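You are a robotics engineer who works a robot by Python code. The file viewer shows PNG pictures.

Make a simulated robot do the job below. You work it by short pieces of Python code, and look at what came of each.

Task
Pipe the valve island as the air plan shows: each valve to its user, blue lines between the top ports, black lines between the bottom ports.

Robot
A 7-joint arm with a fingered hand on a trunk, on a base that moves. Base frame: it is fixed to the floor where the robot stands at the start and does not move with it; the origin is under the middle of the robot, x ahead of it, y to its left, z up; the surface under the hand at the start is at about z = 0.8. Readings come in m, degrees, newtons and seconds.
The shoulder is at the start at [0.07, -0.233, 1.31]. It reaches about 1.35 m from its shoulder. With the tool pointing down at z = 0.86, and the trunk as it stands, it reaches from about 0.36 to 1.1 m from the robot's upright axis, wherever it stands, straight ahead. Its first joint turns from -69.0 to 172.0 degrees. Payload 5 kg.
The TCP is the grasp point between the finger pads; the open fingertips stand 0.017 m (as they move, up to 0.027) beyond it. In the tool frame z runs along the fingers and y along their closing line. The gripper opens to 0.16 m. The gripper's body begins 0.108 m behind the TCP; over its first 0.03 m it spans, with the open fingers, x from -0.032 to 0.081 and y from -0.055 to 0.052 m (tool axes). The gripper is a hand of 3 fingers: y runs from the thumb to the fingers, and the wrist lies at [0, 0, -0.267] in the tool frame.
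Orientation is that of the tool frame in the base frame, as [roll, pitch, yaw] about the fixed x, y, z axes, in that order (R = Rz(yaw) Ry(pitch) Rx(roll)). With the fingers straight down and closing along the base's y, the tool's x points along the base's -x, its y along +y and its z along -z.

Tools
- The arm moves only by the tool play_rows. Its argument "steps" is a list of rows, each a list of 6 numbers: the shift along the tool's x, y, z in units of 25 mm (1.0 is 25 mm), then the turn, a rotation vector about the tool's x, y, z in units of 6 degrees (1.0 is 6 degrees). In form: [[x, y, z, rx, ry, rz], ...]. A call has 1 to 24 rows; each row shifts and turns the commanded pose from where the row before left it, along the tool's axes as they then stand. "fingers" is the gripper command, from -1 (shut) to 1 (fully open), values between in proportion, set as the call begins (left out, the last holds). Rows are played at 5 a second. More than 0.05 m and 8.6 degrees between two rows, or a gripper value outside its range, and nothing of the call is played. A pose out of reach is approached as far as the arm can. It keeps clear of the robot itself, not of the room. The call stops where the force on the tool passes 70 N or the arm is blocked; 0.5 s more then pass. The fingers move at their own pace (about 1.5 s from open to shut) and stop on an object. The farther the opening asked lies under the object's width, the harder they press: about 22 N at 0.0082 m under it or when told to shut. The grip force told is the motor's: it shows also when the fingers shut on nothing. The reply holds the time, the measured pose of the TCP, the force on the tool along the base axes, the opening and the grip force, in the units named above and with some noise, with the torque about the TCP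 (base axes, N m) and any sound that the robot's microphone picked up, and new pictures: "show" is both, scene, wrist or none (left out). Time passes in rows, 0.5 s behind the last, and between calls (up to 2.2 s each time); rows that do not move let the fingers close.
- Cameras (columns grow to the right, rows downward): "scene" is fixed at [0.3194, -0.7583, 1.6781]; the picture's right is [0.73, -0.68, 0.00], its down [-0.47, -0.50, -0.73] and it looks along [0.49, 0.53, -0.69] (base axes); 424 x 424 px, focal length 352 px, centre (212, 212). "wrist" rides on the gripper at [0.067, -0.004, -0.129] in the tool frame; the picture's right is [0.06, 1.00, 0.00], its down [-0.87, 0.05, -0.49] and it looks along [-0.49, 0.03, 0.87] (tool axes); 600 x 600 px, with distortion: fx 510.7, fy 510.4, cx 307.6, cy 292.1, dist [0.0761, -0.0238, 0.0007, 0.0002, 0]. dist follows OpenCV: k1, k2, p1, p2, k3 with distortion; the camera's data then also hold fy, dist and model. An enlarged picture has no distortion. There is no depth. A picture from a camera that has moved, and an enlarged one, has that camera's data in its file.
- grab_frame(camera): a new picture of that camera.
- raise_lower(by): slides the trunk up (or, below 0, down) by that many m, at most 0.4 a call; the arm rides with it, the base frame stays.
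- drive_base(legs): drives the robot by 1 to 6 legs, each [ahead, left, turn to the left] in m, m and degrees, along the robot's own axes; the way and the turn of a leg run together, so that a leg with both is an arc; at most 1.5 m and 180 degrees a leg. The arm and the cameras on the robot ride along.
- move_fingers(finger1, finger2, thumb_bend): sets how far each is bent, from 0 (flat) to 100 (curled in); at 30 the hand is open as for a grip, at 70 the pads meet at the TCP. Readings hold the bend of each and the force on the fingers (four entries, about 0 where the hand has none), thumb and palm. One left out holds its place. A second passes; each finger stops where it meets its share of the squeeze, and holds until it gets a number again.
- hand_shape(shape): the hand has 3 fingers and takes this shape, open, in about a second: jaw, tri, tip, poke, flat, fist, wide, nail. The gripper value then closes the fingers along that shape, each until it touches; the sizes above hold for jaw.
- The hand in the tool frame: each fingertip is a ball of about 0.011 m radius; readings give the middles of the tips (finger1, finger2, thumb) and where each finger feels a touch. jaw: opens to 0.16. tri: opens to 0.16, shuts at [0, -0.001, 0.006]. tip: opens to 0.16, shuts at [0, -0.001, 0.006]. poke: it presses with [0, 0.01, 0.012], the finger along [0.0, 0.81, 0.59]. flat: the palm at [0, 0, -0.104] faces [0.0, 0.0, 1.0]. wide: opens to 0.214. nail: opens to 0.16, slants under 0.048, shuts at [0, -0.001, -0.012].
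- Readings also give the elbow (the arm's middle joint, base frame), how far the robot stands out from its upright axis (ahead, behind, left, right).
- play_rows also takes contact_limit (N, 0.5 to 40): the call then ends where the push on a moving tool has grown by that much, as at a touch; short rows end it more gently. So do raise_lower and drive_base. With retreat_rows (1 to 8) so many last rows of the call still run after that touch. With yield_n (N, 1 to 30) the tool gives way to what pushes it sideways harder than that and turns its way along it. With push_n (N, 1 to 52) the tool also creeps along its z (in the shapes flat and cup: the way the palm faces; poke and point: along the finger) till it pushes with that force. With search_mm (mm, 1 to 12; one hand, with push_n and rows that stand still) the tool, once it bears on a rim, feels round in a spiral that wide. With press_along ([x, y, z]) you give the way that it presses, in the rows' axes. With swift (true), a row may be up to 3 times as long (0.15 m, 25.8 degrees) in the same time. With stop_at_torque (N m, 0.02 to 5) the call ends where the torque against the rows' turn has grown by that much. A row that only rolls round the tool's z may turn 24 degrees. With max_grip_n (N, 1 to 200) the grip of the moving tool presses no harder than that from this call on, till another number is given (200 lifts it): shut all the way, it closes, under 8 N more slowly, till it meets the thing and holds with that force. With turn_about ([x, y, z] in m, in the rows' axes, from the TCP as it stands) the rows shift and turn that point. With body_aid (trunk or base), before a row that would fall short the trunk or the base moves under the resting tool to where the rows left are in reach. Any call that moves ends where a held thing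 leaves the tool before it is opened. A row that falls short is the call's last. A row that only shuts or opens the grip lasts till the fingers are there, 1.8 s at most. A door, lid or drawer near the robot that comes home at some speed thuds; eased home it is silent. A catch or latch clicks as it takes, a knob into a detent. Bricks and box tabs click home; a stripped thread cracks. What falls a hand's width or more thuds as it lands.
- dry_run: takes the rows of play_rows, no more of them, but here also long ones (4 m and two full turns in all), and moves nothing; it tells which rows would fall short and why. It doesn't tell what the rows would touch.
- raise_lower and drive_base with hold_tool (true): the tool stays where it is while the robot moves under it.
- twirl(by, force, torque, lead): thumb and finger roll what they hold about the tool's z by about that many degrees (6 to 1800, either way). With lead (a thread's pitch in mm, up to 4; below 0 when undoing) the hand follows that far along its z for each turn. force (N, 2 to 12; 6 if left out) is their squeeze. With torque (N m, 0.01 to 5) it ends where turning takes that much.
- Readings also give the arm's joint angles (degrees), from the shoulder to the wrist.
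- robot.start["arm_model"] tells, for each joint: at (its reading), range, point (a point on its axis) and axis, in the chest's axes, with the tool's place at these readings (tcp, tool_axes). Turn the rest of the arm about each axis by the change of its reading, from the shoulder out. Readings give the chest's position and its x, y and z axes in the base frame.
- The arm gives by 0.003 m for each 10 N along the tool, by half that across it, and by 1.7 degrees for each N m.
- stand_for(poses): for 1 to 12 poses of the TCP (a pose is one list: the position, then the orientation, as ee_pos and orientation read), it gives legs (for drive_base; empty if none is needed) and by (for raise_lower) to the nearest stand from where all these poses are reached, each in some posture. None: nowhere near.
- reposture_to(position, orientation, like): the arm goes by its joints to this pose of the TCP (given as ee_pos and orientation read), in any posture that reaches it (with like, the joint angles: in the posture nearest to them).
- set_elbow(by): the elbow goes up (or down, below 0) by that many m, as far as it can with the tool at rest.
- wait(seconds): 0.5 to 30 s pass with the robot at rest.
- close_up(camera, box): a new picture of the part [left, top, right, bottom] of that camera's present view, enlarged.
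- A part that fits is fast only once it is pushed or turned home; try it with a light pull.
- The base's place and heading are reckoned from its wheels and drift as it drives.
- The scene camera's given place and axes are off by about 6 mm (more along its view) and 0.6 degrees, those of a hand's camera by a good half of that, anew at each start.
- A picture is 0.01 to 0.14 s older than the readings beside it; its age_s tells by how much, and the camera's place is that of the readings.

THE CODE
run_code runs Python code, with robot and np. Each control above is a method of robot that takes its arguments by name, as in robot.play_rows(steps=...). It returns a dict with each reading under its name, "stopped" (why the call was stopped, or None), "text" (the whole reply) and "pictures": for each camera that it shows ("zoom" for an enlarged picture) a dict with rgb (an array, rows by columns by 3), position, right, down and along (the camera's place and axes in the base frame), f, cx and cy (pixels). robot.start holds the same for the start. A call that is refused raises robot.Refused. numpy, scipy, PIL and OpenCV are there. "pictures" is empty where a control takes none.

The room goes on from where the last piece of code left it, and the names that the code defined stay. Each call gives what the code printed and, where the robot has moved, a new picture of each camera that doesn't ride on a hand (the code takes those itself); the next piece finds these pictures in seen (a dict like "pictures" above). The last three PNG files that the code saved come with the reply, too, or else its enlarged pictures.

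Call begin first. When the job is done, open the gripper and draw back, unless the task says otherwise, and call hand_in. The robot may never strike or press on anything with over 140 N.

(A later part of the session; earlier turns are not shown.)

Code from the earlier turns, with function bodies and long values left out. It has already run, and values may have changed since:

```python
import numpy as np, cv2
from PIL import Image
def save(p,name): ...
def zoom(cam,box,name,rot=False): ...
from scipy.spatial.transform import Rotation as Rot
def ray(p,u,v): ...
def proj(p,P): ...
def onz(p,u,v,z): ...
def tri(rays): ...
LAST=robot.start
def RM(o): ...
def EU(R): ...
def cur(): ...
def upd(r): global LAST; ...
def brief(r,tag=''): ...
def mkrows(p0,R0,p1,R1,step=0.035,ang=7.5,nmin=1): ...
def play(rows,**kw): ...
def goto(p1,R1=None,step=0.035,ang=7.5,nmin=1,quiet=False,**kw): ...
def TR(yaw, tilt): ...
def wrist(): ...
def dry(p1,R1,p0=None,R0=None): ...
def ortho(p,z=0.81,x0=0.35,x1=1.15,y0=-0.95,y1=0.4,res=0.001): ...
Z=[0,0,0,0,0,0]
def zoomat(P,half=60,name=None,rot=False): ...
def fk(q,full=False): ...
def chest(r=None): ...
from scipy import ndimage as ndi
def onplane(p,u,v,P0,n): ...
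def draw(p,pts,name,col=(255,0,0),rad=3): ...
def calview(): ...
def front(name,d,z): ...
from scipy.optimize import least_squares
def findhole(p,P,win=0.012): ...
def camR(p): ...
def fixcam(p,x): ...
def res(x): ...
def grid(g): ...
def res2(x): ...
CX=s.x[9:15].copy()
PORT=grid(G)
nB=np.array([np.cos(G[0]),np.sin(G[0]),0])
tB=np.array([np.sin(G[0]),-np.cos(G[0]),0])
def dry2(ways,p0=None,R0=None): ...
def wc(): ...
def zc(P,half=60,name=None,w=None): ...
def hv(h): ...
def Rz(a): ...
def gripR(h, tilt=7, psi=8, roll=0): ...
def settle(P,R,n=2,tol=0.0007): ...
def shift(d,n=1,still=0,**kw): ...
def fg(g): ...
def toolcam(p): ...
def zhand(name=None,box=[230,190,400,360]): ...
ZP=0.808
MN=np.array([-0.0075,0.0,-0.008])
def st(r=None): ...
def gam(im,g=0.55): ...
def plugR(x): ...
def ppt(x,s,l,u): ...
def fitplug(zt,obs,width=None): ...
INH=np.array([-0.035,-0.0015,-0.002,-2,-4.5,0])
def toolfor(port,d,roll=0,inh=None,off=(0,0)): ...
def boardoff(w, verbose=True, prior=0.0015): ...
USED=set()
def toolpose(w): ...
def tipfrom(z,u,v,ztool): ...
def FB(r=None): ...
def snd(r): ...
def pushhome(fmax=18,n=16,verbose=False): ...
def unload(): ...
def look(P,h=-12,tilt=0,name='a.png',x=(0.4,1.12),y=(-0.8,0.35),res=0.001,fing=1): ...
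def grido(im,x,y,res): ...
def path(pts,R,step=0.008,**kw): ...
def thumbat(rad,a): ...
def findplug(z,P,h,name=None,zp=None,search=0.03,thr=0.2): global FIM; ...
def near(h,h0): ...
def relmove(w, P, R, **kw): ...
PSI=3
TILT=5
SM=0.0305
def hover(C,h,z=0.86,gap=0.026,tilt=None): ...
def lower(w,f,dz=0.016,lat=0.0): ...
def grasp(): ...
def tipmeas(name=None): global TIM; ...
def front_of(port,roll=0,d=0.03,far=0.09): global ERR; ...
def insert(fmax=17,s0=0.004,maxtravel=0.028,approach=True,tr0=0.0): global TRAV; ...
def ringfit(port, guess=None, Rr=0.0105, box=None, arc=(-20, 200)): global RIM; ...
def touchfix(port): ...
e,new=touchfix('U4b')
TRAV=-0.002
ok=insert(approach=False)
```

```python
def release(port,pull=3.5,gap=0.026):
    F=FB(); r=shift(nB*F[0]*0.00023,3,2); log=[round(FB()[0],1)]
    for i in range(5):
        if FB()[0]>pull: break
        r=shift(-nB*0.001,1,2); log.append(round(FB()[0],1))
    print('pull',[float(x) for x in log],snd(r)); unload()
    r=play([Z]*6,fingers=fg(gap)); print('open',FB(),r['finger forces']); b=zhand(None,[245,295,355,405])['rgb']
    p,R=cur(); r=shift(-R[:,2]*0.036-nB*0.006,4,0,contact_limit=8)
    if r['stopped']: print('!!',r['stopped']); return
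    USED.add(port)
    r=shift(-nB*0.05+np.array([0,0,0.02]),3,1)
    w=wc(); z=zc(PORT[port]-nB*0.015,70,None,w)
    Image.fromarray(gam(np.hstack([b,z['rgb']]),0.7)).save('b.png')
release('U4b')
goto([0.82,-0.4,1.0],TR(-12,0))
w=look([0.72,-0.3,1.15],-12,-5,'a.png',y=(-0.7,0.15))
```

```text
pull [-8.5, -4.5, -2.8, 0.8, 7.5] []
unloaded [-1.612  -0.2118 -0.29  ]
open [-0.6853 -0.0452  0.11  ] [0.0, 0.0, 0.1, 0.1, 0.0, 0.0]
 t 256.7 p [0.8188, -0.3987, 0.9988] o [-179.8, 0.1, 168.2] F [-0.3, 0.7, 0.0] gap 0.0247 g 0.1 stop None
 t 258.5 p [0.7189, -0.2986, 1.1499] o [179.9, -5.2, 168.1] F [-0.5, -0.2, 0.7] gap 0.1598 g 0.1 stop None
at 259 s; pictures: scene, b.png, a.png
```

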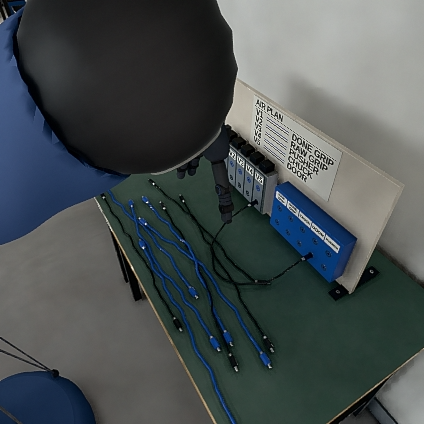

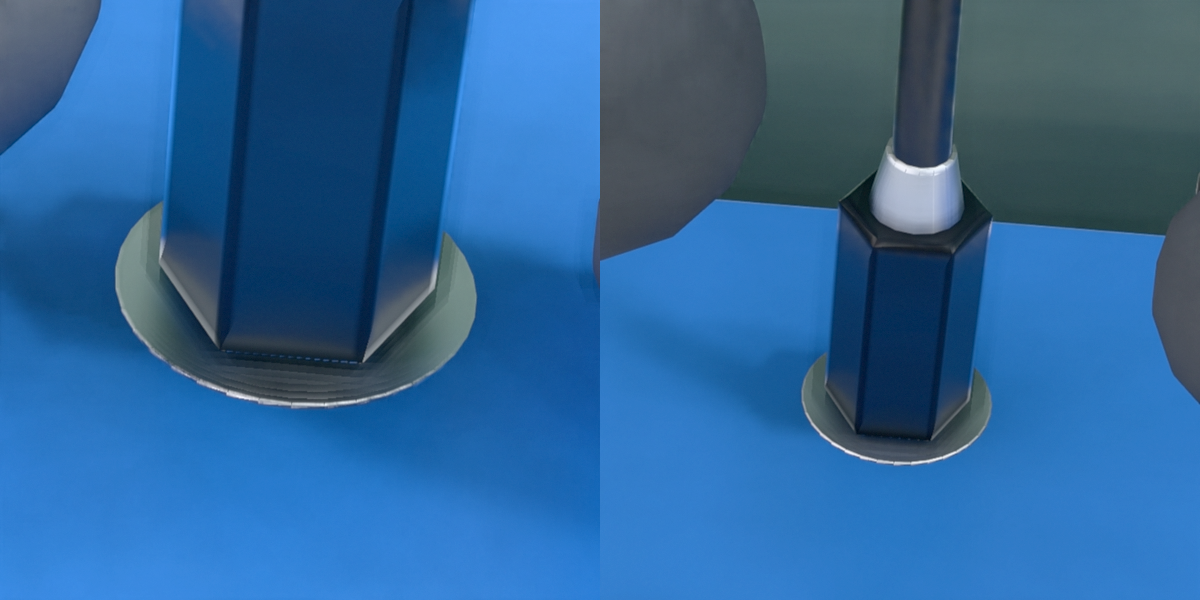

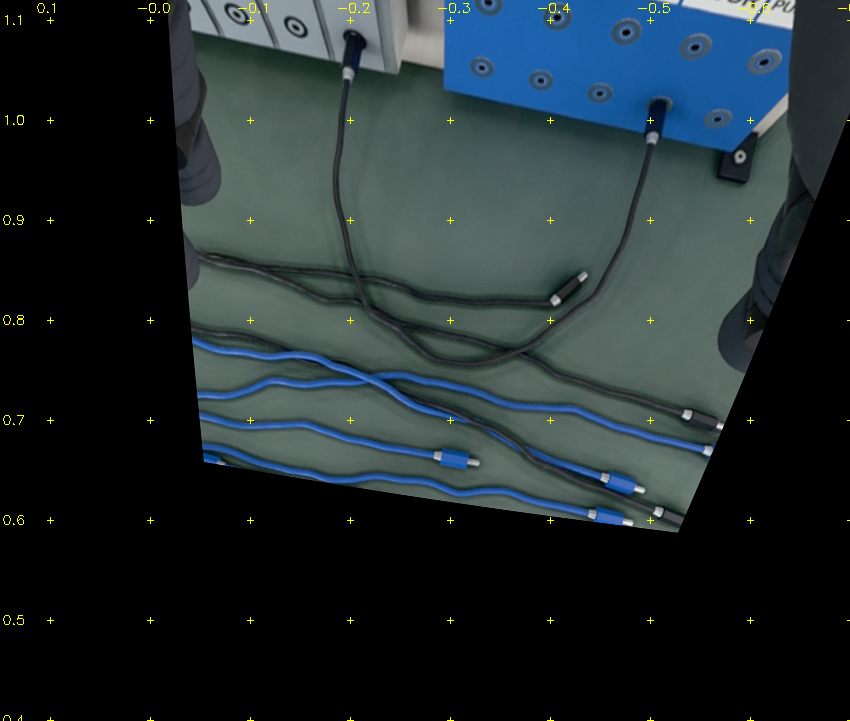

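```python
def thumbpush(pts,h,roll=15,gap=0.03,step=0.008,zb=0.8138,after=0.07):
    if LAST['shape']!='jaw': upd(robot.hand_shape(shape='jaw'))
    R=Rz(h)@Rot.from_euler('x',roll,degrees=True).as_matrix()@np.diag([-1.,1,-1])
    r=play([Z]*6,fingers=fg(gap)); th=np.array(r['fingertips'][2])
    T=lambda q: np.array([q[0],q[1],zb])-R@th
    goto(T(pts[0])+[0,0,0.08],R,quiet=True); goto(T(pts[0])+[0,0,0.02],R,quiet=True,step=0.02); play([Z]); 
    r=shift([0,0,-0.024],8,contact_limit=3.5); z0=(cur()[0]+R@th)[2]; print('ball z',z0,r['finger forces'],FB())
    r=shift([0,0,0.001],1,1); dz=np.array([0,0,(cur()[0]+R@th)[2]-zb])
    r=path([T(q)+dz for q in pts[1:]],R,step=step,contact_limit=8); st()
    r=shift([0,0,after],3,2)
def local(C,hx=0.12,hy=0.16,res=0.0004,name='c.png',w=None):
    w=w or wc(); x=(C[0]-hx,C[0]+hx); y=(C[1]-hy,C[1]+hy)
    Image.fromarray(grido(ortho(w,0.806,x[0],x[1],y[0],y[1],res),x,y,res)).save(name); return w
thumbpush([(0.798,-0.37),(0.885,-0.365)],-12)
w=look([0.85,-0.38,0.96],-12,0,None); local([0.86,-0.38],w=w)
```

```text
ball z 0.814251349493107 [0.1, 0.0, 0.0, 0.0, 0.2, 0.0] [ 0.5098 -0.0087 -0.5   ]
p [0.8892, -0.3416, 0.8261] o [165.0, -0.1, 167.8] F [-0.4, 0.4, 0.1] g 0.1 ff [0.0, 0.0, 0.0, 0.0, 0.1, 0.0] tips [[0.0152, 0.0244, 0.007], [-0.0149, 0.0264, 0.0063], [-0.0002, -0.0278, 0.0043]] touch None stop None
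 t 276.2 p [0.8498, -0.3828, 0.9591] o [179.7, 0.4, 168.2] F [0.4, 0.4, -0.3] gap 0.1476 g 0.1 stop None
at 277 s; pictures: scene, c.png
```

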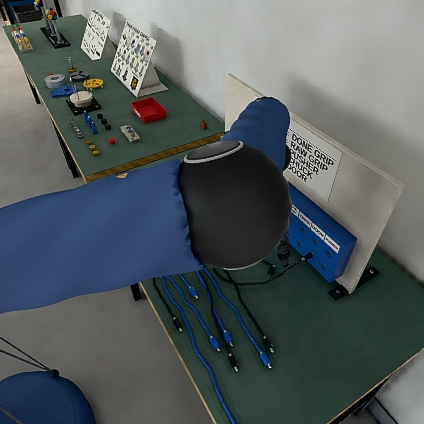

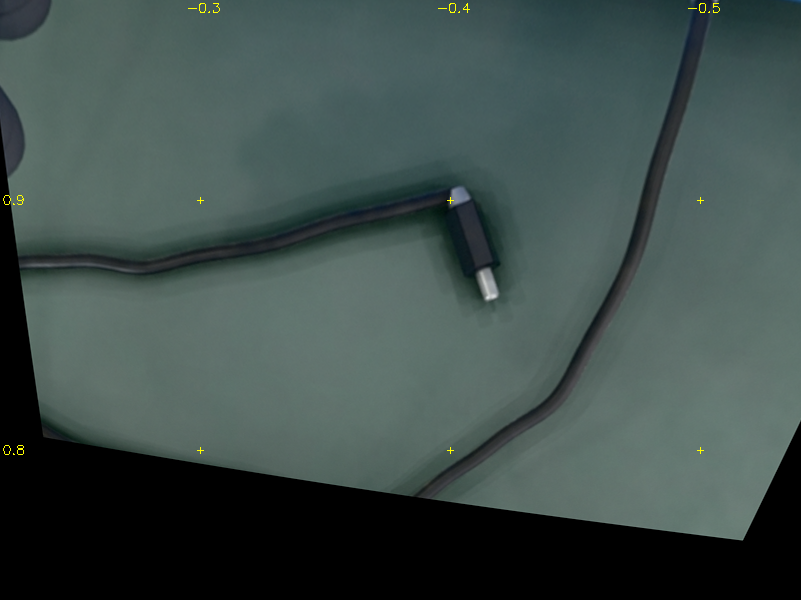

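```python
J=np.array([0.905,-0.403,0])
thumbpush([J+hv(a)*0.031 for a in range(-210,-107,12)]+[J+hv(-108)*0.031],-12,after=0.04)
thumbpush([(0.918,-0.368),(0.886,-0.370)],-12)
w=look([0.85,-0.38,0.96],-12,0,None); local([0.86,-0.38],w=w)
```

```text
ball z 0.814339097258081 [0.0, 0.0, 0.1, 0.0, 0.1, 0.0] [-0.0977  0.0213  0.4   ]
p [0.9019, -0.4065, 0.828] o [164.7, 0.2, 167.7] F [-1.8, 0.4, -1.0] g 0.0 ff [0.0, 0.1, 0.0, 0.0, 0.0, 0.0] tips [[0.0146, 0.0252, 0.0072], [-0.0148, 0.0244, 0.0054], [0.0004, -0.0279, 0.0047]] touch None stop None
ball z 0.814239097258081 [0.0, 0.0, 0.0, 0.0, 0.4, 0.0] [0.5311 0.089  0.1   ]
p [0.8913, -0.3456, 0.828] o [165.0, -0.2, 168.0] F [-0.1, 0.0, 0.3] g 0.1 ff [0.0, 0.0, 0.1, 0.0, 0.0, 0.0] tips [[0.0146, 0.0252, 0.0072], [-0.0148, 0.0244, 0.0054], [0.0004, -0.0279, 0.0047]] touch None stop None
 t 301.6 p [0.85, -0.3812, 0.9571] o [179.9, 0.2, 168.2] F [0.5, 0.6, 0.5] gap 0.142 g 0.0 stop None
at 302 s; pictures: scene, c.png
```

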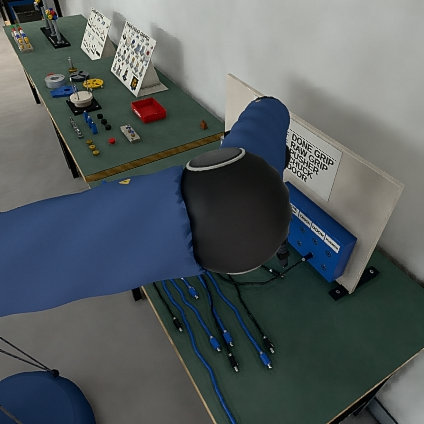

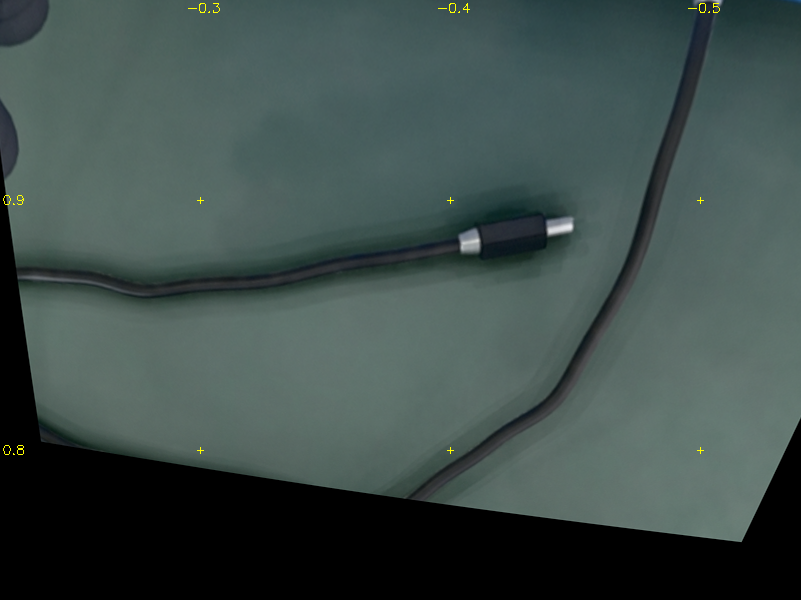

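```python
def setgap(gap,shape='nail'):
    if LAST['shape']!=shape: upd(robot.hand_shape(shape=shape))
    for i in range(5):
        r=play([Z]*3,fingers=fg(gap))
        if abs(r['finger_gap']-gap)<0.0025: break
def hover(C,h,z=0.86,gap=0.026,cl=10):
    R=gripR(h,TILT,PSI); M=np.array([C[0],C[1],ZP])-hv(h)*0.005; P=M-R@MN; P[2]=z
    setgap(gap)
    if np.linalg.norm((cur()[0]-P)[:2])>0.03 or np.degrees(Rot.from_matrix(cur()[1].T@R).magnitude())>15: goto([P[0],P[1],max(z+0.07,0.93)],R,quiet=True)
    goto(P,R,quiet=True,step=0.018); play([Z]*2)
    if np.linalg.norm(cur()[0]-P)>0.005: print('!! short',cur()[0]-P,LAST['joint angles'])
    w=wc(); z_=zc([C[0],C[1],ZP],110,None,w); f=findplug(z_,C,h)
    Image.fromarray(np.hstack([gam(w['rgb'],0.8),gam(FIM,0.8)])).save('a.png')
    if f: f=(f[0],near(f[1],h))
    print('plug',f,LAST['joint angles']); return w,f
PSI=8
w,f=hover([0.872,-0.425],-80,z=0.87); st()
```

```text
plug (array([ 0.8896, -0.4487,  0.808 ]), np.float64(-79.1331804453419)) [103.5, 40.4, -124.0, 83.2, -68.8, 8.6, 114.2]
p [0.8696, -0.4128, 0.8699] o [-179.1, 4.8, 107.9] F [0.36, -0.01, 0.18] g 0.2 ff [0.0, 0.0, 0.1, 0.1, 0.0, 0.1] tips [[0.0149, 0.0228, -0.0112], [-0.0144, 0.0229, -0.0121], [-0.0011, -0.0248, -0.0132]] touch None stop None
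at 310 s; pictures: scene, a.png
```

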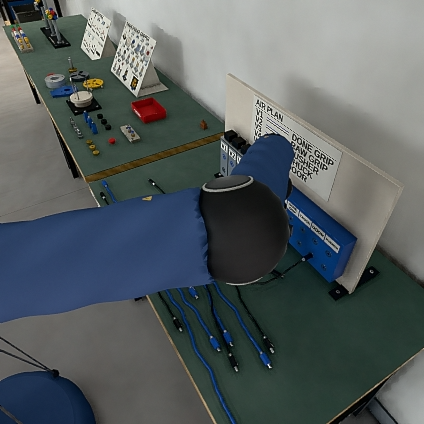

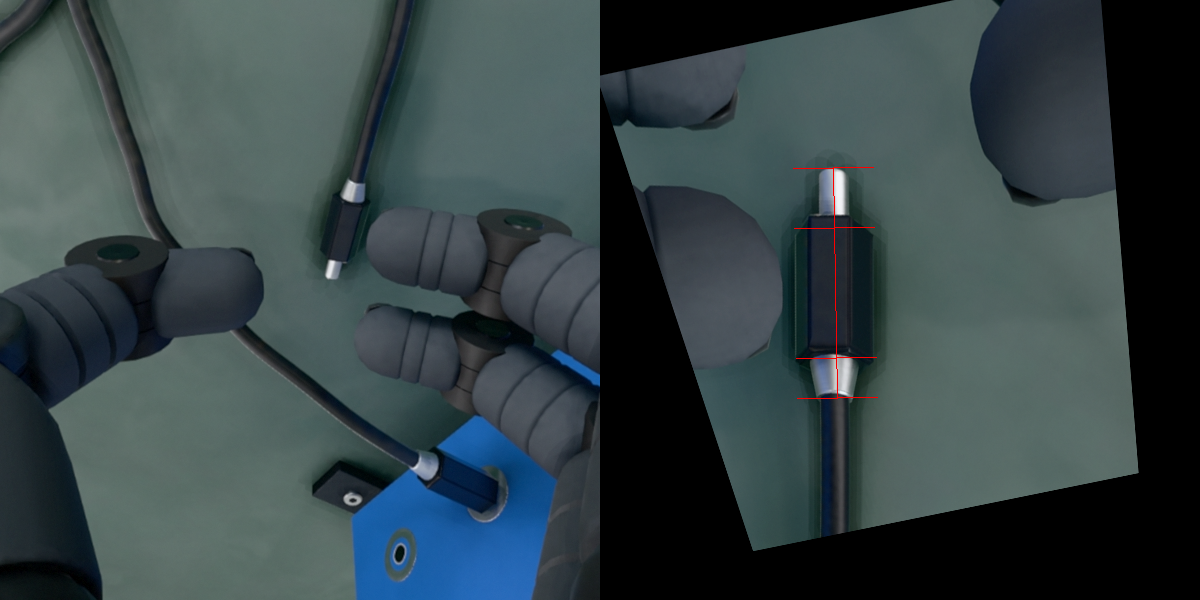

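```python
def lower(w,f,dz=0.016,lat=0.0):
    tipP,h=f; R=gripR(h,TILT,PSI); P=tipP-hv(h)*SM-R@MN+hv(h+90)*lat; P[2]=0.8+dz
    r=relmove(w,P,R,contact_limit=7,step=0.005)
    if r['stopped']: st(); return None
    w=wc(); C=tipP-hv(h)*0.025; z_=zc(C,100,None,w); f2=findplug(z_,C,h,search=0.01)
    if f2:
        P=f2[0]-hv(h)*SM-R@MN+hv(h+90)*lat; d=P-toolpose(w)[0]; d[2]=0; print('fine',d*1000,near(f2[1],h)-h)
        if 0.0007<np.linalg.norm(d)<0.006: shift(d,1,1)
    r=shift([0,0,-dz-0.004],10,contact_limit=3.5)
    r=play([Z]*3)
    if r['mean force'][2]<1.0 and r['ee_pos'][2]>0.8005: r=shift([0,0,0.797-r['ee_pos'][2]],5,3,contact_limit=4)
    st(); w=wc(); save(w,'b.png'); return w
w=lower(w,f)
if w is not None and LAST['ee_pos'][2]<0.802: grasp()
```

```text
fine [-1.7351  2.5982  0.    ] -0.1526288299236569
p [0.8807, -0.4106, 0.8003] o [-179.2, 4.9, 108.9] F [-0.07, 0.23, 1.76] g 0.0 ff [1.5, 0.1, 0.0, 0.0, 0.1, 0.0] tips [[0.0148, 0.0232, -0.0123], [-0.0144, 0.0229, -0.0121], [-0.0011, -0.0248, -0.0132]] touch [[0.0202, 0.0163, -0.0011], None, None] stop None
p [0.8808, -0.411, 0.7999] o [-179.2, 4.9, 108.9] F [-0.3, 0.38, 3.39] g 5.4 ff [1.4, 2.9, 0.1, 0.2, 6.6, 0.0] tips [[0.0141, 0.0064, -0.0116], [-0.015, 0.0133, -0.0112], [-0.0002, -0.018, -0.0135]] touch [[0.016, 0.0068, -0.0024], [-0.0145, 0.0051, -0.0067], [0.0004, -0.0093, -0.0077]] stop None
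p [0.8806, -0.4126, 0.8353] o [-179.2, 4.9, 108.9] F [-0.31, 0.11, 0.4] g 4.9 ff [0.0, 2.2, 0.1, 0.0, 4.9, 0.0] tips [[0.0152, 0.0084, -0.0109], [-0.015, 0.0133, -0.0112], [-0.0002, -0.018, -0.0135]] touch [None, [-0.0154, 0.0044, -0.0055], [0.0003, -0.0083, -0.0081]] stop None
at 324 s; pictures: scene, b.png, c.png
```

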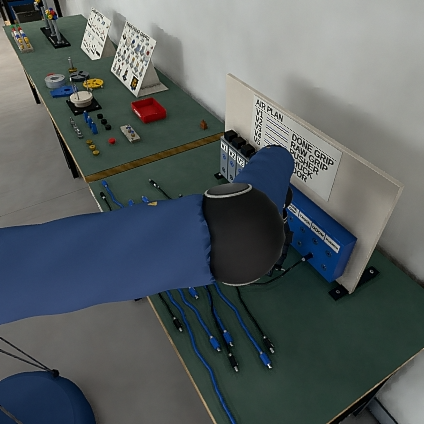

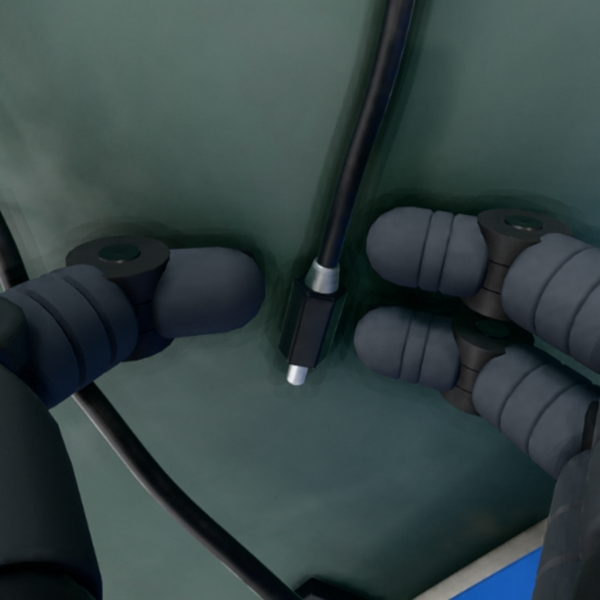

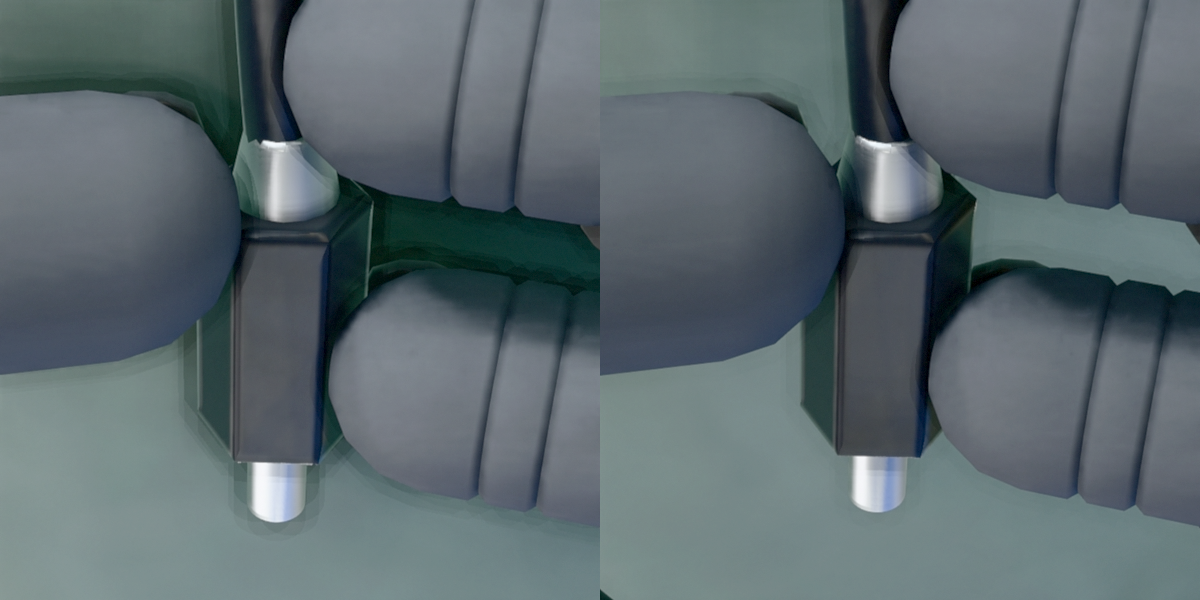

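```python
for g in (8,14,200):
    r=play([Z]*6,fingers=-1,max_grip_n=g); st()
print(r['text'])
```

```text
p [0.8804, -0.4126, 0.8352] o [-179.2, 4.9, 108.9] F [-0.06, 0.3, -0.12] g 5.1 ff [0.1, 2.3, 0.0, 0.1, 4.9, 0.1] tips [[0.0152, 0.0084, -0.0109], [-0.015, 0.0133, -0.0112], [-0.0002, -0.018, -0.0135]] touch [None, [-0.0159, 0.0045, -0.0062], [0.0, -0.009, -0.0075]] stop None
p [0.8804, -0.4126, 0.8352] o [-179.2, 4.9, 108.9] F [-0.05, 0.31, -0.4] g 4.8 ff [0.0, 2.2, 0.0, 0.0, 4.8, 0.0] tips [[0.0152, 0.0084, -0.0109], [-0.015, 0.0133, -0.0112], [-0.0002, -0.018, -0.0135]] touch [None, [-0.0154, 0.0048, -0.0065], [0.001, -0.0088, -0.0071]] stop None
p [0.8804, -0.4126, 0.8352] o [-179.2, 4.9, 108.9] F [-0.19, 0.25, -0.1] g 5.5 ff [0.1, 2.2, 0.0, 0.1, 4.9, 0.0] tips [[0.0152, 0.0084, -0.0109], [-0.015, 0.0133, -0.0112], [-0.0002, -0.018, -0.0135]] touch [None, [-0.0164, 0.005, -0.0063], [0.0002, -0.0089, -0.0081]] stop None
t: 327.7
ee_pos: [0.8804, -0.4126, 0.8352]
orientation: [-179.2, 4.9, 108.9]
ft_force: [0.5, 0.6, -0.2]
mean force: [-0.19, 0.25, -0.1]
ft_torque: [-0.03, -0.04, 0.02]
finger_gap: 0.0041
grasp_force: 5.5
shape: nail
bend: [75.0, 73.0, 58.0]
finger forces: [0.1, 2.2, 0.0, 0.1, 4.9, 0.0]
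fingertips: [[0.0152, 0.0084, -0.0109], [-0.015, 0.0133, -0.0112], [-0.0002, -0.018, -0.0135]]
touch: [-, [-0.0164, 0.005, -0.0063], [0.0002, -0.0089, -0.0081]]
joint angles: [100.7, 39.0, -123.9, 80.0, -67.1, 8.1, 112.1]
elbow: [0.5205, -0.5613, 1.3696]
joints allow a turn about the tool's z of: [60.0, -290.0]
trunk travel left (down, up): [-0.695, 0.245]
robot x, y, heading: [0.0029, 0.0009, 0.2]
stands out: [0.963, 0.28, 0.28, 0.669]
chest position: [0.0045, -0.0056, 1.3043]
chest axes: [[1.0, 0.0, -0.0052], [0.0, 1.0, 0.0045], [0.0052, -0.0045, 1.0]]
at 328 s; pictures: scene
```

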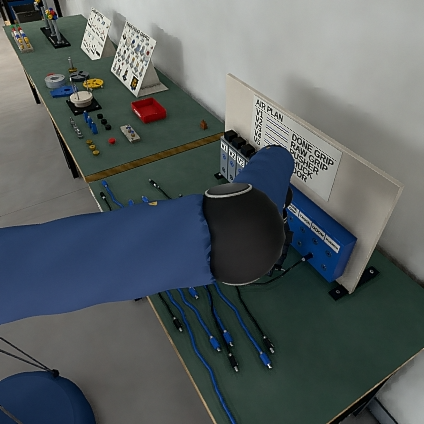

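```python
def touch(port,below=0.0055):
    global TRAV
    r=shift(ERR-nB*0.006-np.array([0,0,below]),4,3,contact_limit=6); F0=FB()
    if r['stopped']: print('stopped on approach',r['stopped'],F0); save(wrist(),'a.png'); return None
    tr=-0.006; log=[]
    for i in range(12):
        r=shift(nB*0.001,1,3); tr+=0.001; log.append(round(float(F0[0]-FB()[0]),1))
        if F0[0]-FB()[0]>1.5: break
    else: print('no touch',log); return None
    print('touch at',tr,log,FB(),r['grasp_force'])
    e,new=touchfix(port); Image.fromarray(RIM).save('b.png')
    return e,new
def align(e,new):
    global TRAV
    INH[:3]=new; f=-FB()[0]
    r=shift(-nB*(0.002+f/4000),1,1); r=shift(e,2,2); TRAV=-0.002
r=shift([-0.01,0,0.04],3)
INH[3]=0; ZT=0.0
front_of('U3b',roll=-12)
t=touch('U3b') if ERR is not None and np.linalg.norm(ERR-0.03*nB)<0.006 else None
```

```text
tip [-0.0385 -0.0009  0.    ] width 109
p [0.9081, -0.4135, 0.8706] o [-167.8, 4.7, 168.6] F [-0.46, 0.54, 0.21] g 5.2 ff [0.0, 2.0, 0.1, 0.1, 5.1, 0.0] tips [[0.0152, 0.0084, -0.0109], [-0.015, 0.0133, -0.0112], [-0.0002, -0.018, -0.0135]] touch [None, [-0.0161, 0.0055, -0.0058], [-0.0001, -0.0094, -0.0077]] stop None
holes ['U2b', 'U3b'] off mm (in,right,up) [-0.8367  0.7874 -1.1878] res 0.03520862673724423
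in,right,up [31.8345 -1.0262 -1.3938]
[104.8, 32.7, -130.4, 77.9, -68.4, 7.7, 55.7]
touch at -0.001 [0.7, 0.4, 0.5, 0.4, 2.5] [-2.1222 -0.111  -0.08  ] 10.8
ring off [-0.6023  0.2264 -0.7004] q 0.025 tip now [-0.0386 -0.0009  0.0001] right,up 0.8007627241325186 6.260319618187737
at 341 s; pictures: scene, a.png, b.png
```

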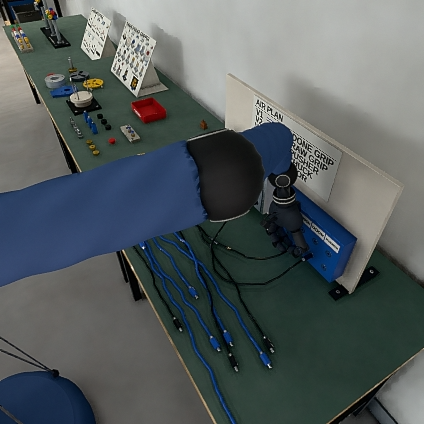

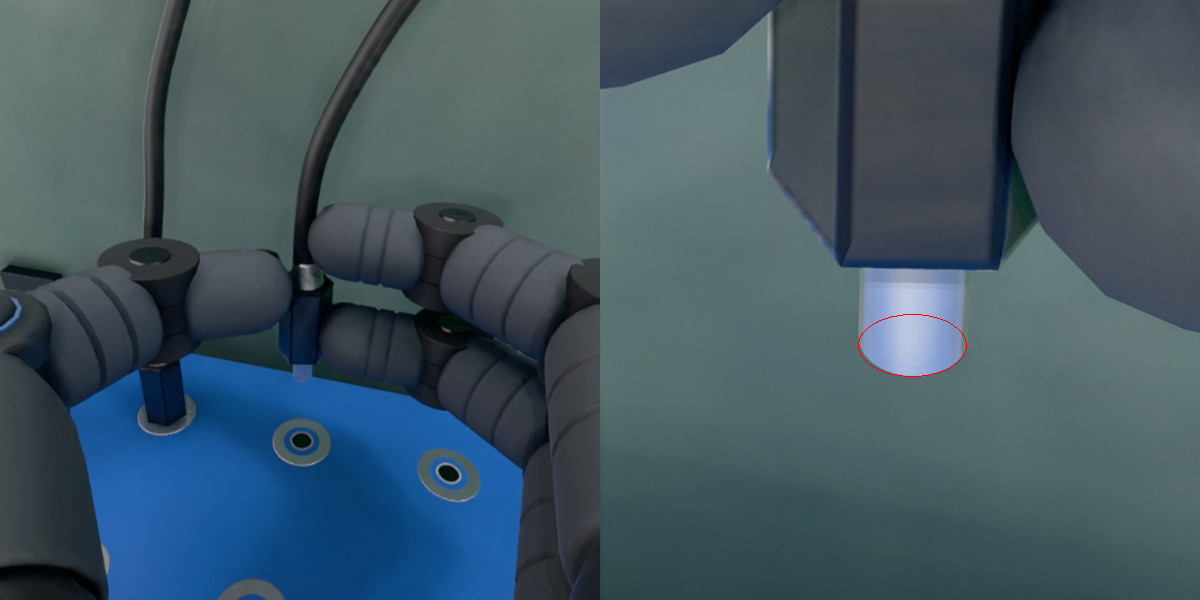

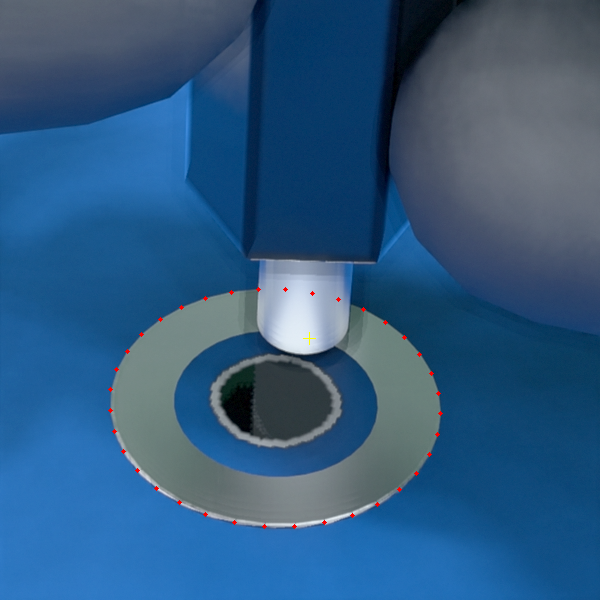

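```python
def tipfit(z,u0,v0,rng=28):
    g=cv2.GaussianBlur(np.sqrt(z['rgb'].astype(np.float32)),(0,0),1.0)
    sc_=z['f']/2553.; best=None
    for wd in np.array([89,91.5,94])*sc_:
        a=wd/2; b=0.31*wd; t=np.radians(np.arange(0,181,6))
        px=np.r_[a*np.cos(t),np.full(9,a),np.full(9,-a)]; ys=-np.arange(1,10)*5*sc_; py=np.r_[b*np.sin(t),ys,ys]
        px=px+np.minimum(py,0)*-0.04
        nx=np.r_[np.cos(t)/a,np.ones(9),-np.ones(9)]; ny=np.r_[np.sin(t)/b,np.zeros(18)]; nn=np.hypot(nx,ny); nx/=nn; ny/=nn
        U,V_=np.meshgrid(np.arange(-rng,rng+1)+u0,np.arange(-rng,rng+1)+v0)
        def sm(k): return cv2.remap(g,(U.reshape(-1,1)+px+k*nx).astype(np.float32),(V_.reshape(-1,1)+py+k*ny).astype(np.float32),cv2.INTER_LINEAR)
        d=np.sqrt(np.linalg.norm(sm(-2.5)-sm(2.5),axis=2)).mean(1); k=d.argmax()
        if best is None or d[k]>best[0]: best=(d[k],U.ravel()[k],V_.ravel()[k],wd,px,py)
    return best
def touchfix(port):
    global RIM
    z,H,q=ringfit(port); pt,Rt=toolpose(z); u0,v0=proj(z,pt+Rt@INH[:3])[0]
    sc,u,v,wd,px,py=tipfit(z,u0,v0)
    for x,y in zip(px,py): cv2.circle(RIM,(int(round(u+x)),int(round(v+y))),1,(0,255,0),-1)
    o,d=ray(z,u,v); T=o+d*((H-o)@nB)/(d@nB); e=H-T; new=Rt.T@(T-pt)
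    print('ring off',(H-PORT[port])*1000,'q',round(q,3),'tipfit',round(sc,2),round(u-u0),round(v-v0),'tip now',new,'right,up',round(e@tB*1000,2),round(e[2]*1000,2))
    return e,new
r=play([Z]*3); st()
e,new=touchfix('U3b'); Image.fromarray(RIM).save('b.png')
align(e,new); ok=insert(approach=False); print(ok)
```

```text
p [0.9391, -0.4182, 0.8626] o [-167.8, 4.7, 168.6] F [-2.76, 0.61, -0.35] g 19.2 ff [0.0, 8.6, 0.1, 0.0, 16.1, 0.1] tips [[0.0145, 0.0073, -0.011], [-0.0148, 0.0135, -0.0112], [-0.0001, -0.0163, -0.0133]] touch [None, [-0.0189, 0.0053, -0.0029], [-0.0037, -0.0084, -0.0046]] stop None
ring off [-0.6425  0.3034 -0.6195] q 0.025 tipfit 3.06 -8 -14 tip now [-0.0385 -0.0014  0.0014] right,up 0.15 7.43
on the rim
-0.7/0.6(-0,0) 0.7/1.4(-1,-1) 1.5/4.2(-0,0) 1.7/9.6(-0,1) []
p [0.9399, -0.4185, 0.8704] o [-167.8, 4.7, 168.5] F [-9.4, 2.06, 0.51] g 22.1 ff [0.1, 11.7, 0.1, 0.1, 22.0, 0.0] tips [[0.015, 0.0059, -0.0095], [-0.0154, 0.0121, -0.0108], [-0.0003, -0.015, -0.0131]] touch [None, [-0.0135, 0.0042, -0.0034], [-0.0021, -0.0082, -0.0064]] stop None
False
at 347 s; pictures: scene, b.png, a.png
```

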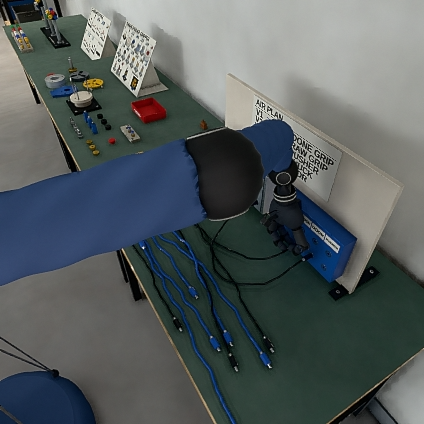

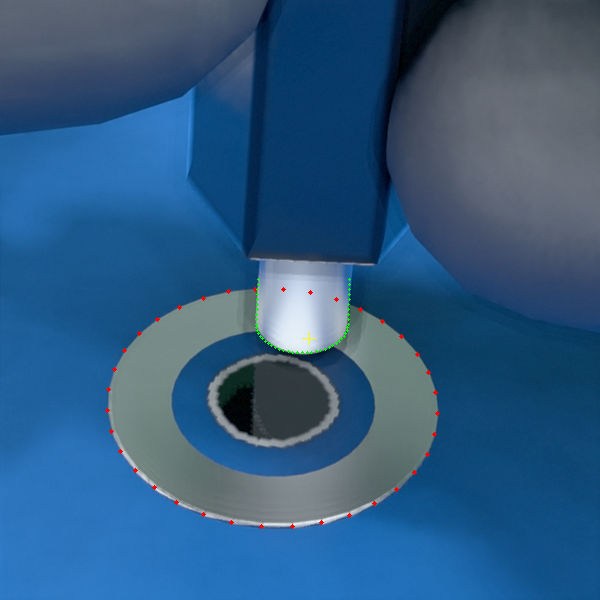

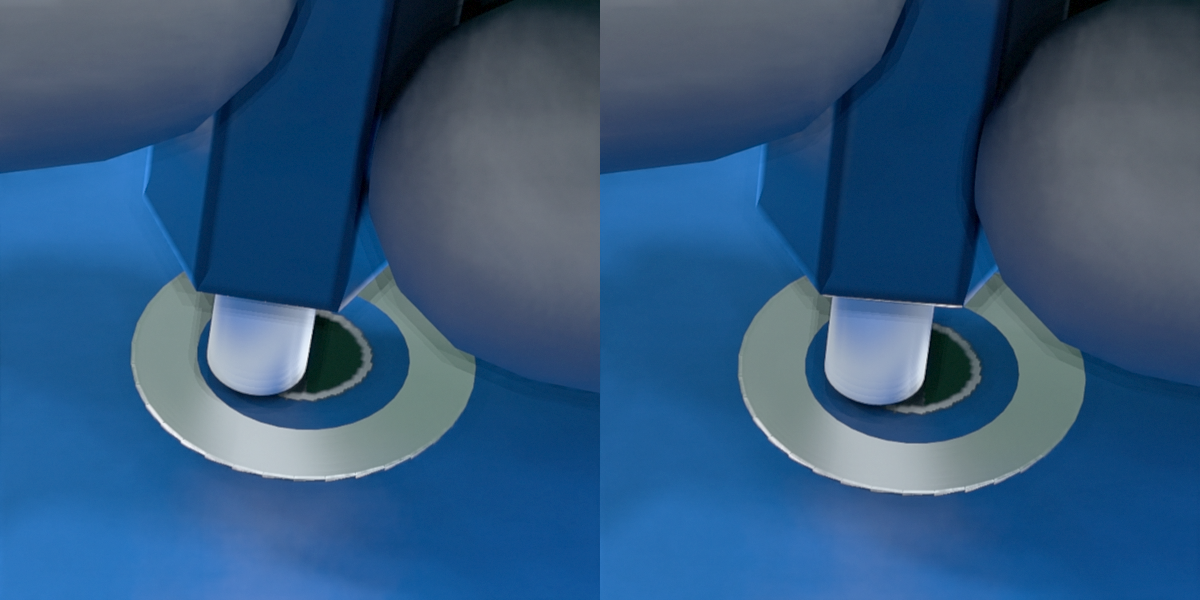

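```python
def freefix(port,rng=60):
    global RIM
    z,H,q=ringfit(port); pt,Rt=toolpose(z); u0,v0=proj(z,pt+Rt@INH[:3])[0]
    sc,u,v,wd,px,py=tipfit(z,u0,v0,rng)
    for x,y in zip(px,py): cv2.circle(RIM,(int(round(u+x)),int(round(v+y))),1,(0,255,0),-1)
    # keep the tip's place along the plug's axis (known from the touch)
    o,d=ray(z,u,v); T0=pt+Rt@INH[:3]; T=o+d*((T0-o)@nB)/(d@nB); e=H-T; INH[:3]=Rt.T@(T-pt)
    print('free: q',round(q,3),'tipfit',round(sc,2),round(u-u0),round(v-v0),'tip',INH[:3],'in,right,up',np.round([e@nB*1000,e@tB*1000,e[2]*1000],2))
    return e
def align2(port):
    global TRAV
    for i in range(3):
        e=freefix(port)
        lat=e-nB*(e@nB)
        if np.linalg.norm(lat)<0.0006: break
        if np.linalg.norm(lat)>0.012: print('too far'); return False
        shift(lat,1,3)
    Image.fromarray(RIM).save('b.png'); TRAV=-(e@nB); return True
r=shift(-nB*0.006,2,3); st()
if align2('U3b'): ok=insert(approach=False); print(ok)
```

```text
p [0.9375, -0.418, 0.8718] o [-167.8, 4.7, 168.6] F [-0.07, 0.19, -0.25] g 21.8 ff [0.0, 10.8, 0.1, 0.0, 22.3, 0.1] tips [[0.0142, 0.005, -0.0095], [-0.0148, 0.0112, -0.0112], [-0.0001, -0.0132, -0.0131]] touch [None, [-0.014, 0.0037, -0.0048], [-0.0015, -0.0073, -0.0063]] stop None
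free: q 0.018 tipfit 3.25 -20 -4 tip [-0.0385 -0.0028  0.0017] in,right,up [ 3.05 -1.5  -1.24]
free: q 0.02 tipfit 3.31 0 0 tip [-0.0385 -0.0028  0.0017] in,right,up [ 2.5  -0.33 -0.24]
-1.0/-0.2(-0,-0) 0.5/0.2(-1,-0) 1.8/0.8(-0,-1) 2.9/2.3(1,-1) 4.1/3.6(-0,-1) 5.8/2.9(-0,-2) 6.7/5.5(0,-1) 7.7/7.5(0,-2) 8.8/9.2(1,-1) 10.1/10.2(1,-1) 11.7/9.7(1,0)* 12.7/11.6(2,1) 13.7/13.9(1,-0) 14.0/19.1(1,2) ['heard: snap']
p [0.9521, -0.421, 0.87] o [-167.7, 4.5, 168.7] F [-18.98, 2.64, 1.69] g 22.1 ff [0.1, 12.0, 0.0, 0.0, 26.8, 0.1] tips [[0.0142, 0.005, -0.0095], [-0.0145, 0.0122, -0.0112], [-0.0002, -0.0155, -0.0129]] touch [None, [-0.0148, 0.0039, -0.0027], [-0.0001, -0.0069, -0.0057]] stop None
True
at 360 s; pictures: scene, b.png, a.png
```

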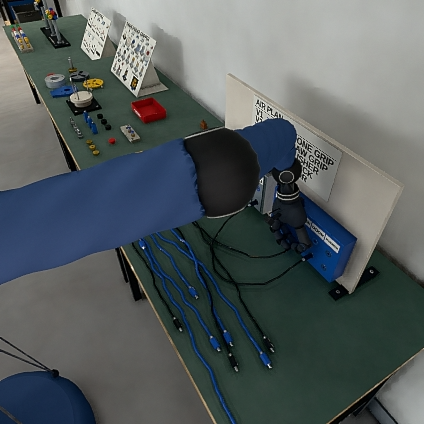

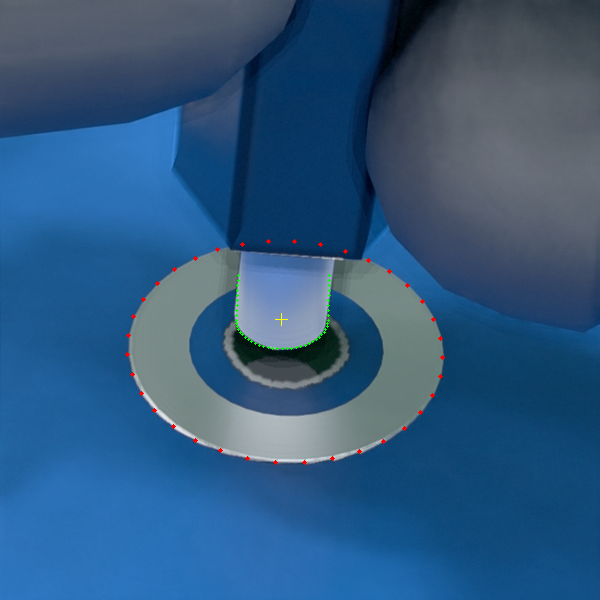

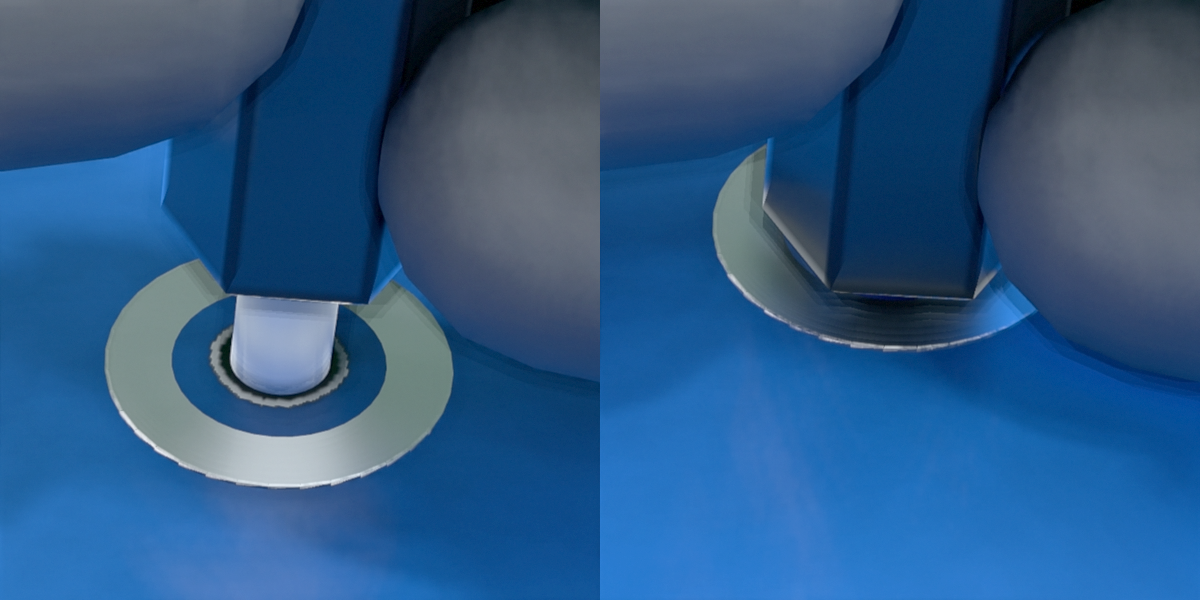

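```python
release('U3b')
goto([0.82,-0.2,1.0],TR(-12,0))
w=look([0.74,0.06,1.15],-12,-8,'a.png',y=(-0.35,0.45))
```

```text
pull [-5.7, -2.7, -0.0, 4.1] []
unloaded [-1.018 -0.116 -1.11 ]
open [-0.3904 -0.0071 -0.24  ] [0.0, 0.1, 0.0, 0.0, 0.0, 0.0]
 t 371.5 p [0.8198, -0.2006, 0.9983] o [-179.8, 0.0, 168.1] F [-0.2, 0.1, -0.1] gap 0.0242 g 0.1 stop None
 t 374.4 p [0.7401, 0.062, 1.1518] o [179.6, -7.7, 168.1] F [-0.2, 0.3, -0.9] gap 0.1597 g 0.0 stop None
at 375 s; pictures: scene, b.png, a.png
```

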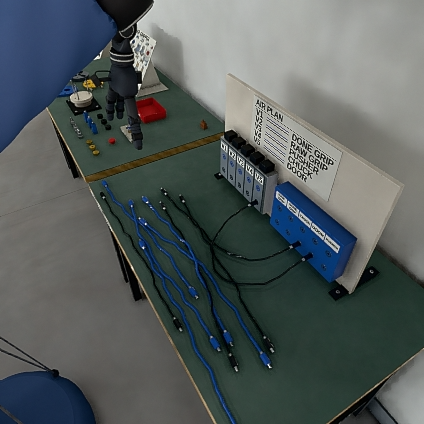

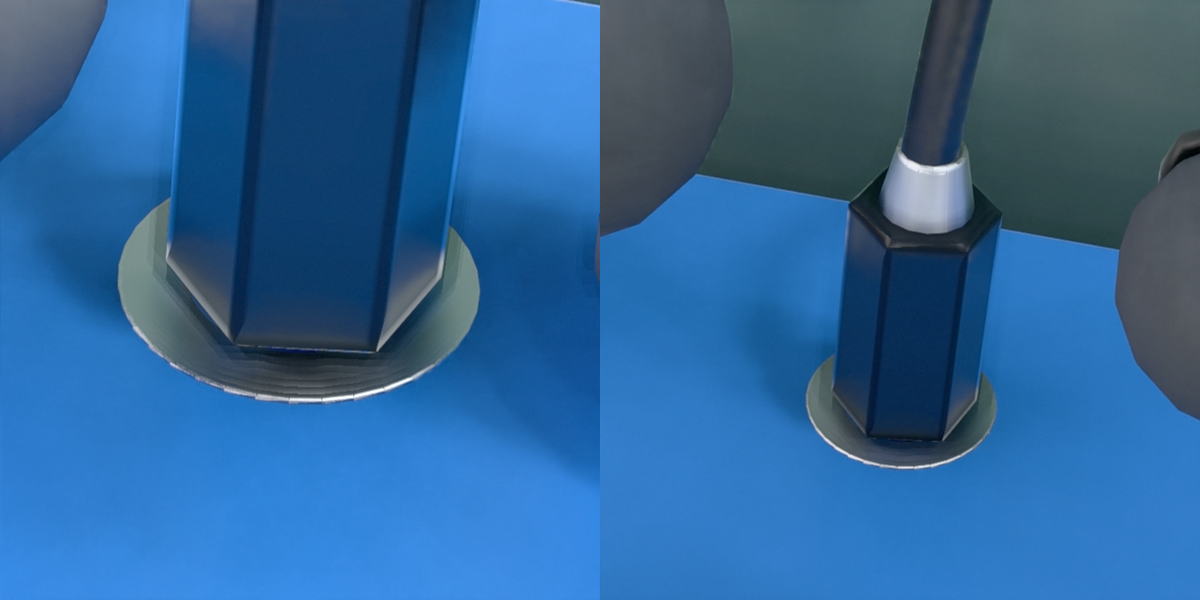

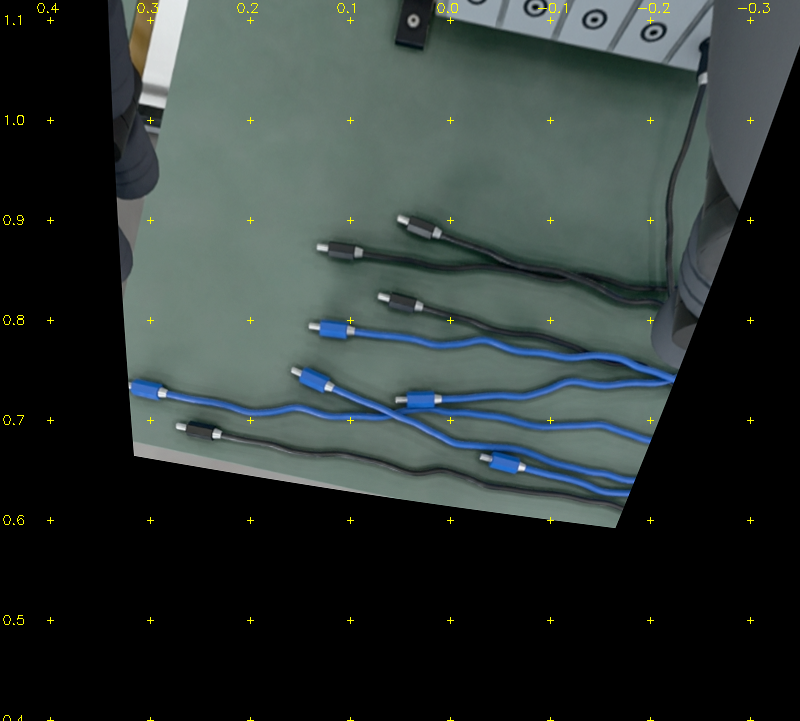

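```python
PSI=3
goto([0.82,0.08,1.0],TR(30,0),quiet=True)
w,f=hover([0.87,0.108],82)
if f:
    w=lower(w,f)
    if w is not None and LAST['ee_pos'][2]<0.802: grasp()
```

```text
plug (array([0.8734, 0.133 , 0.808 ]), np.float64(81.5365025081436)) [103.3, 4.2, -126.5, 77.3, -51.9, 20.9, -7.9]
fine [0.5883 1.5439 0.    ] -1.1040649797865854
p [0.869, 0.0975, 0.7997] o [-179.7, 4.6, -95.3] F [0.39, -0.02, 0.9] g 0.1 ff [1.3, 0.0, 0.0, 0.0, 0.0, 0.0] tips [[0.0153, 0.0222, -0.0122], [-0.0153, 0.0239, -0.0116], [-0.0009, -0.0249, -0.013]] touch [[0.0214, 0.0168, -0.002], None, None] stop None
p [0.8675, 0.0982, 0.8001] o [-179.7, 4.6, -95.3] F [-0.02, -0.89, 3.26] g 5.0 ff [1.6, 2.5, 0.0, 0.0, 5.9, 0.1] tips [[0.0146, 0.0069, -0.0121], [-0.0156, 0.0146, -0.011], [0.0008, -0.018, -0.0125]] touch [[0.0154, 0.0066, -0.0019], [-0.0162, 0.0069, -0.007], [0.0014, -0.0104, -0.0086]] stop None
p [0.8695, 0.0984, 0.8338] o [-179.7, 4.7, -95.3] F [-0.59, -0.06, 0.16] g 21.9 ff [0.0, 11.3, 0.1, 0.0, 21.9, 0.1] tips [[0.0154, 0.0063, -0.0112], [-0.0153, 0.0132, -0.0106], [-0.0005, -0.0155, -0.0133]] touch [None, [-0.0182, 0.0066, -0.0031], [-0.0029, -0.0069, -0.0054]] stop None
at 398 s; pictures: scene, a.png, b.png, c.png
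```

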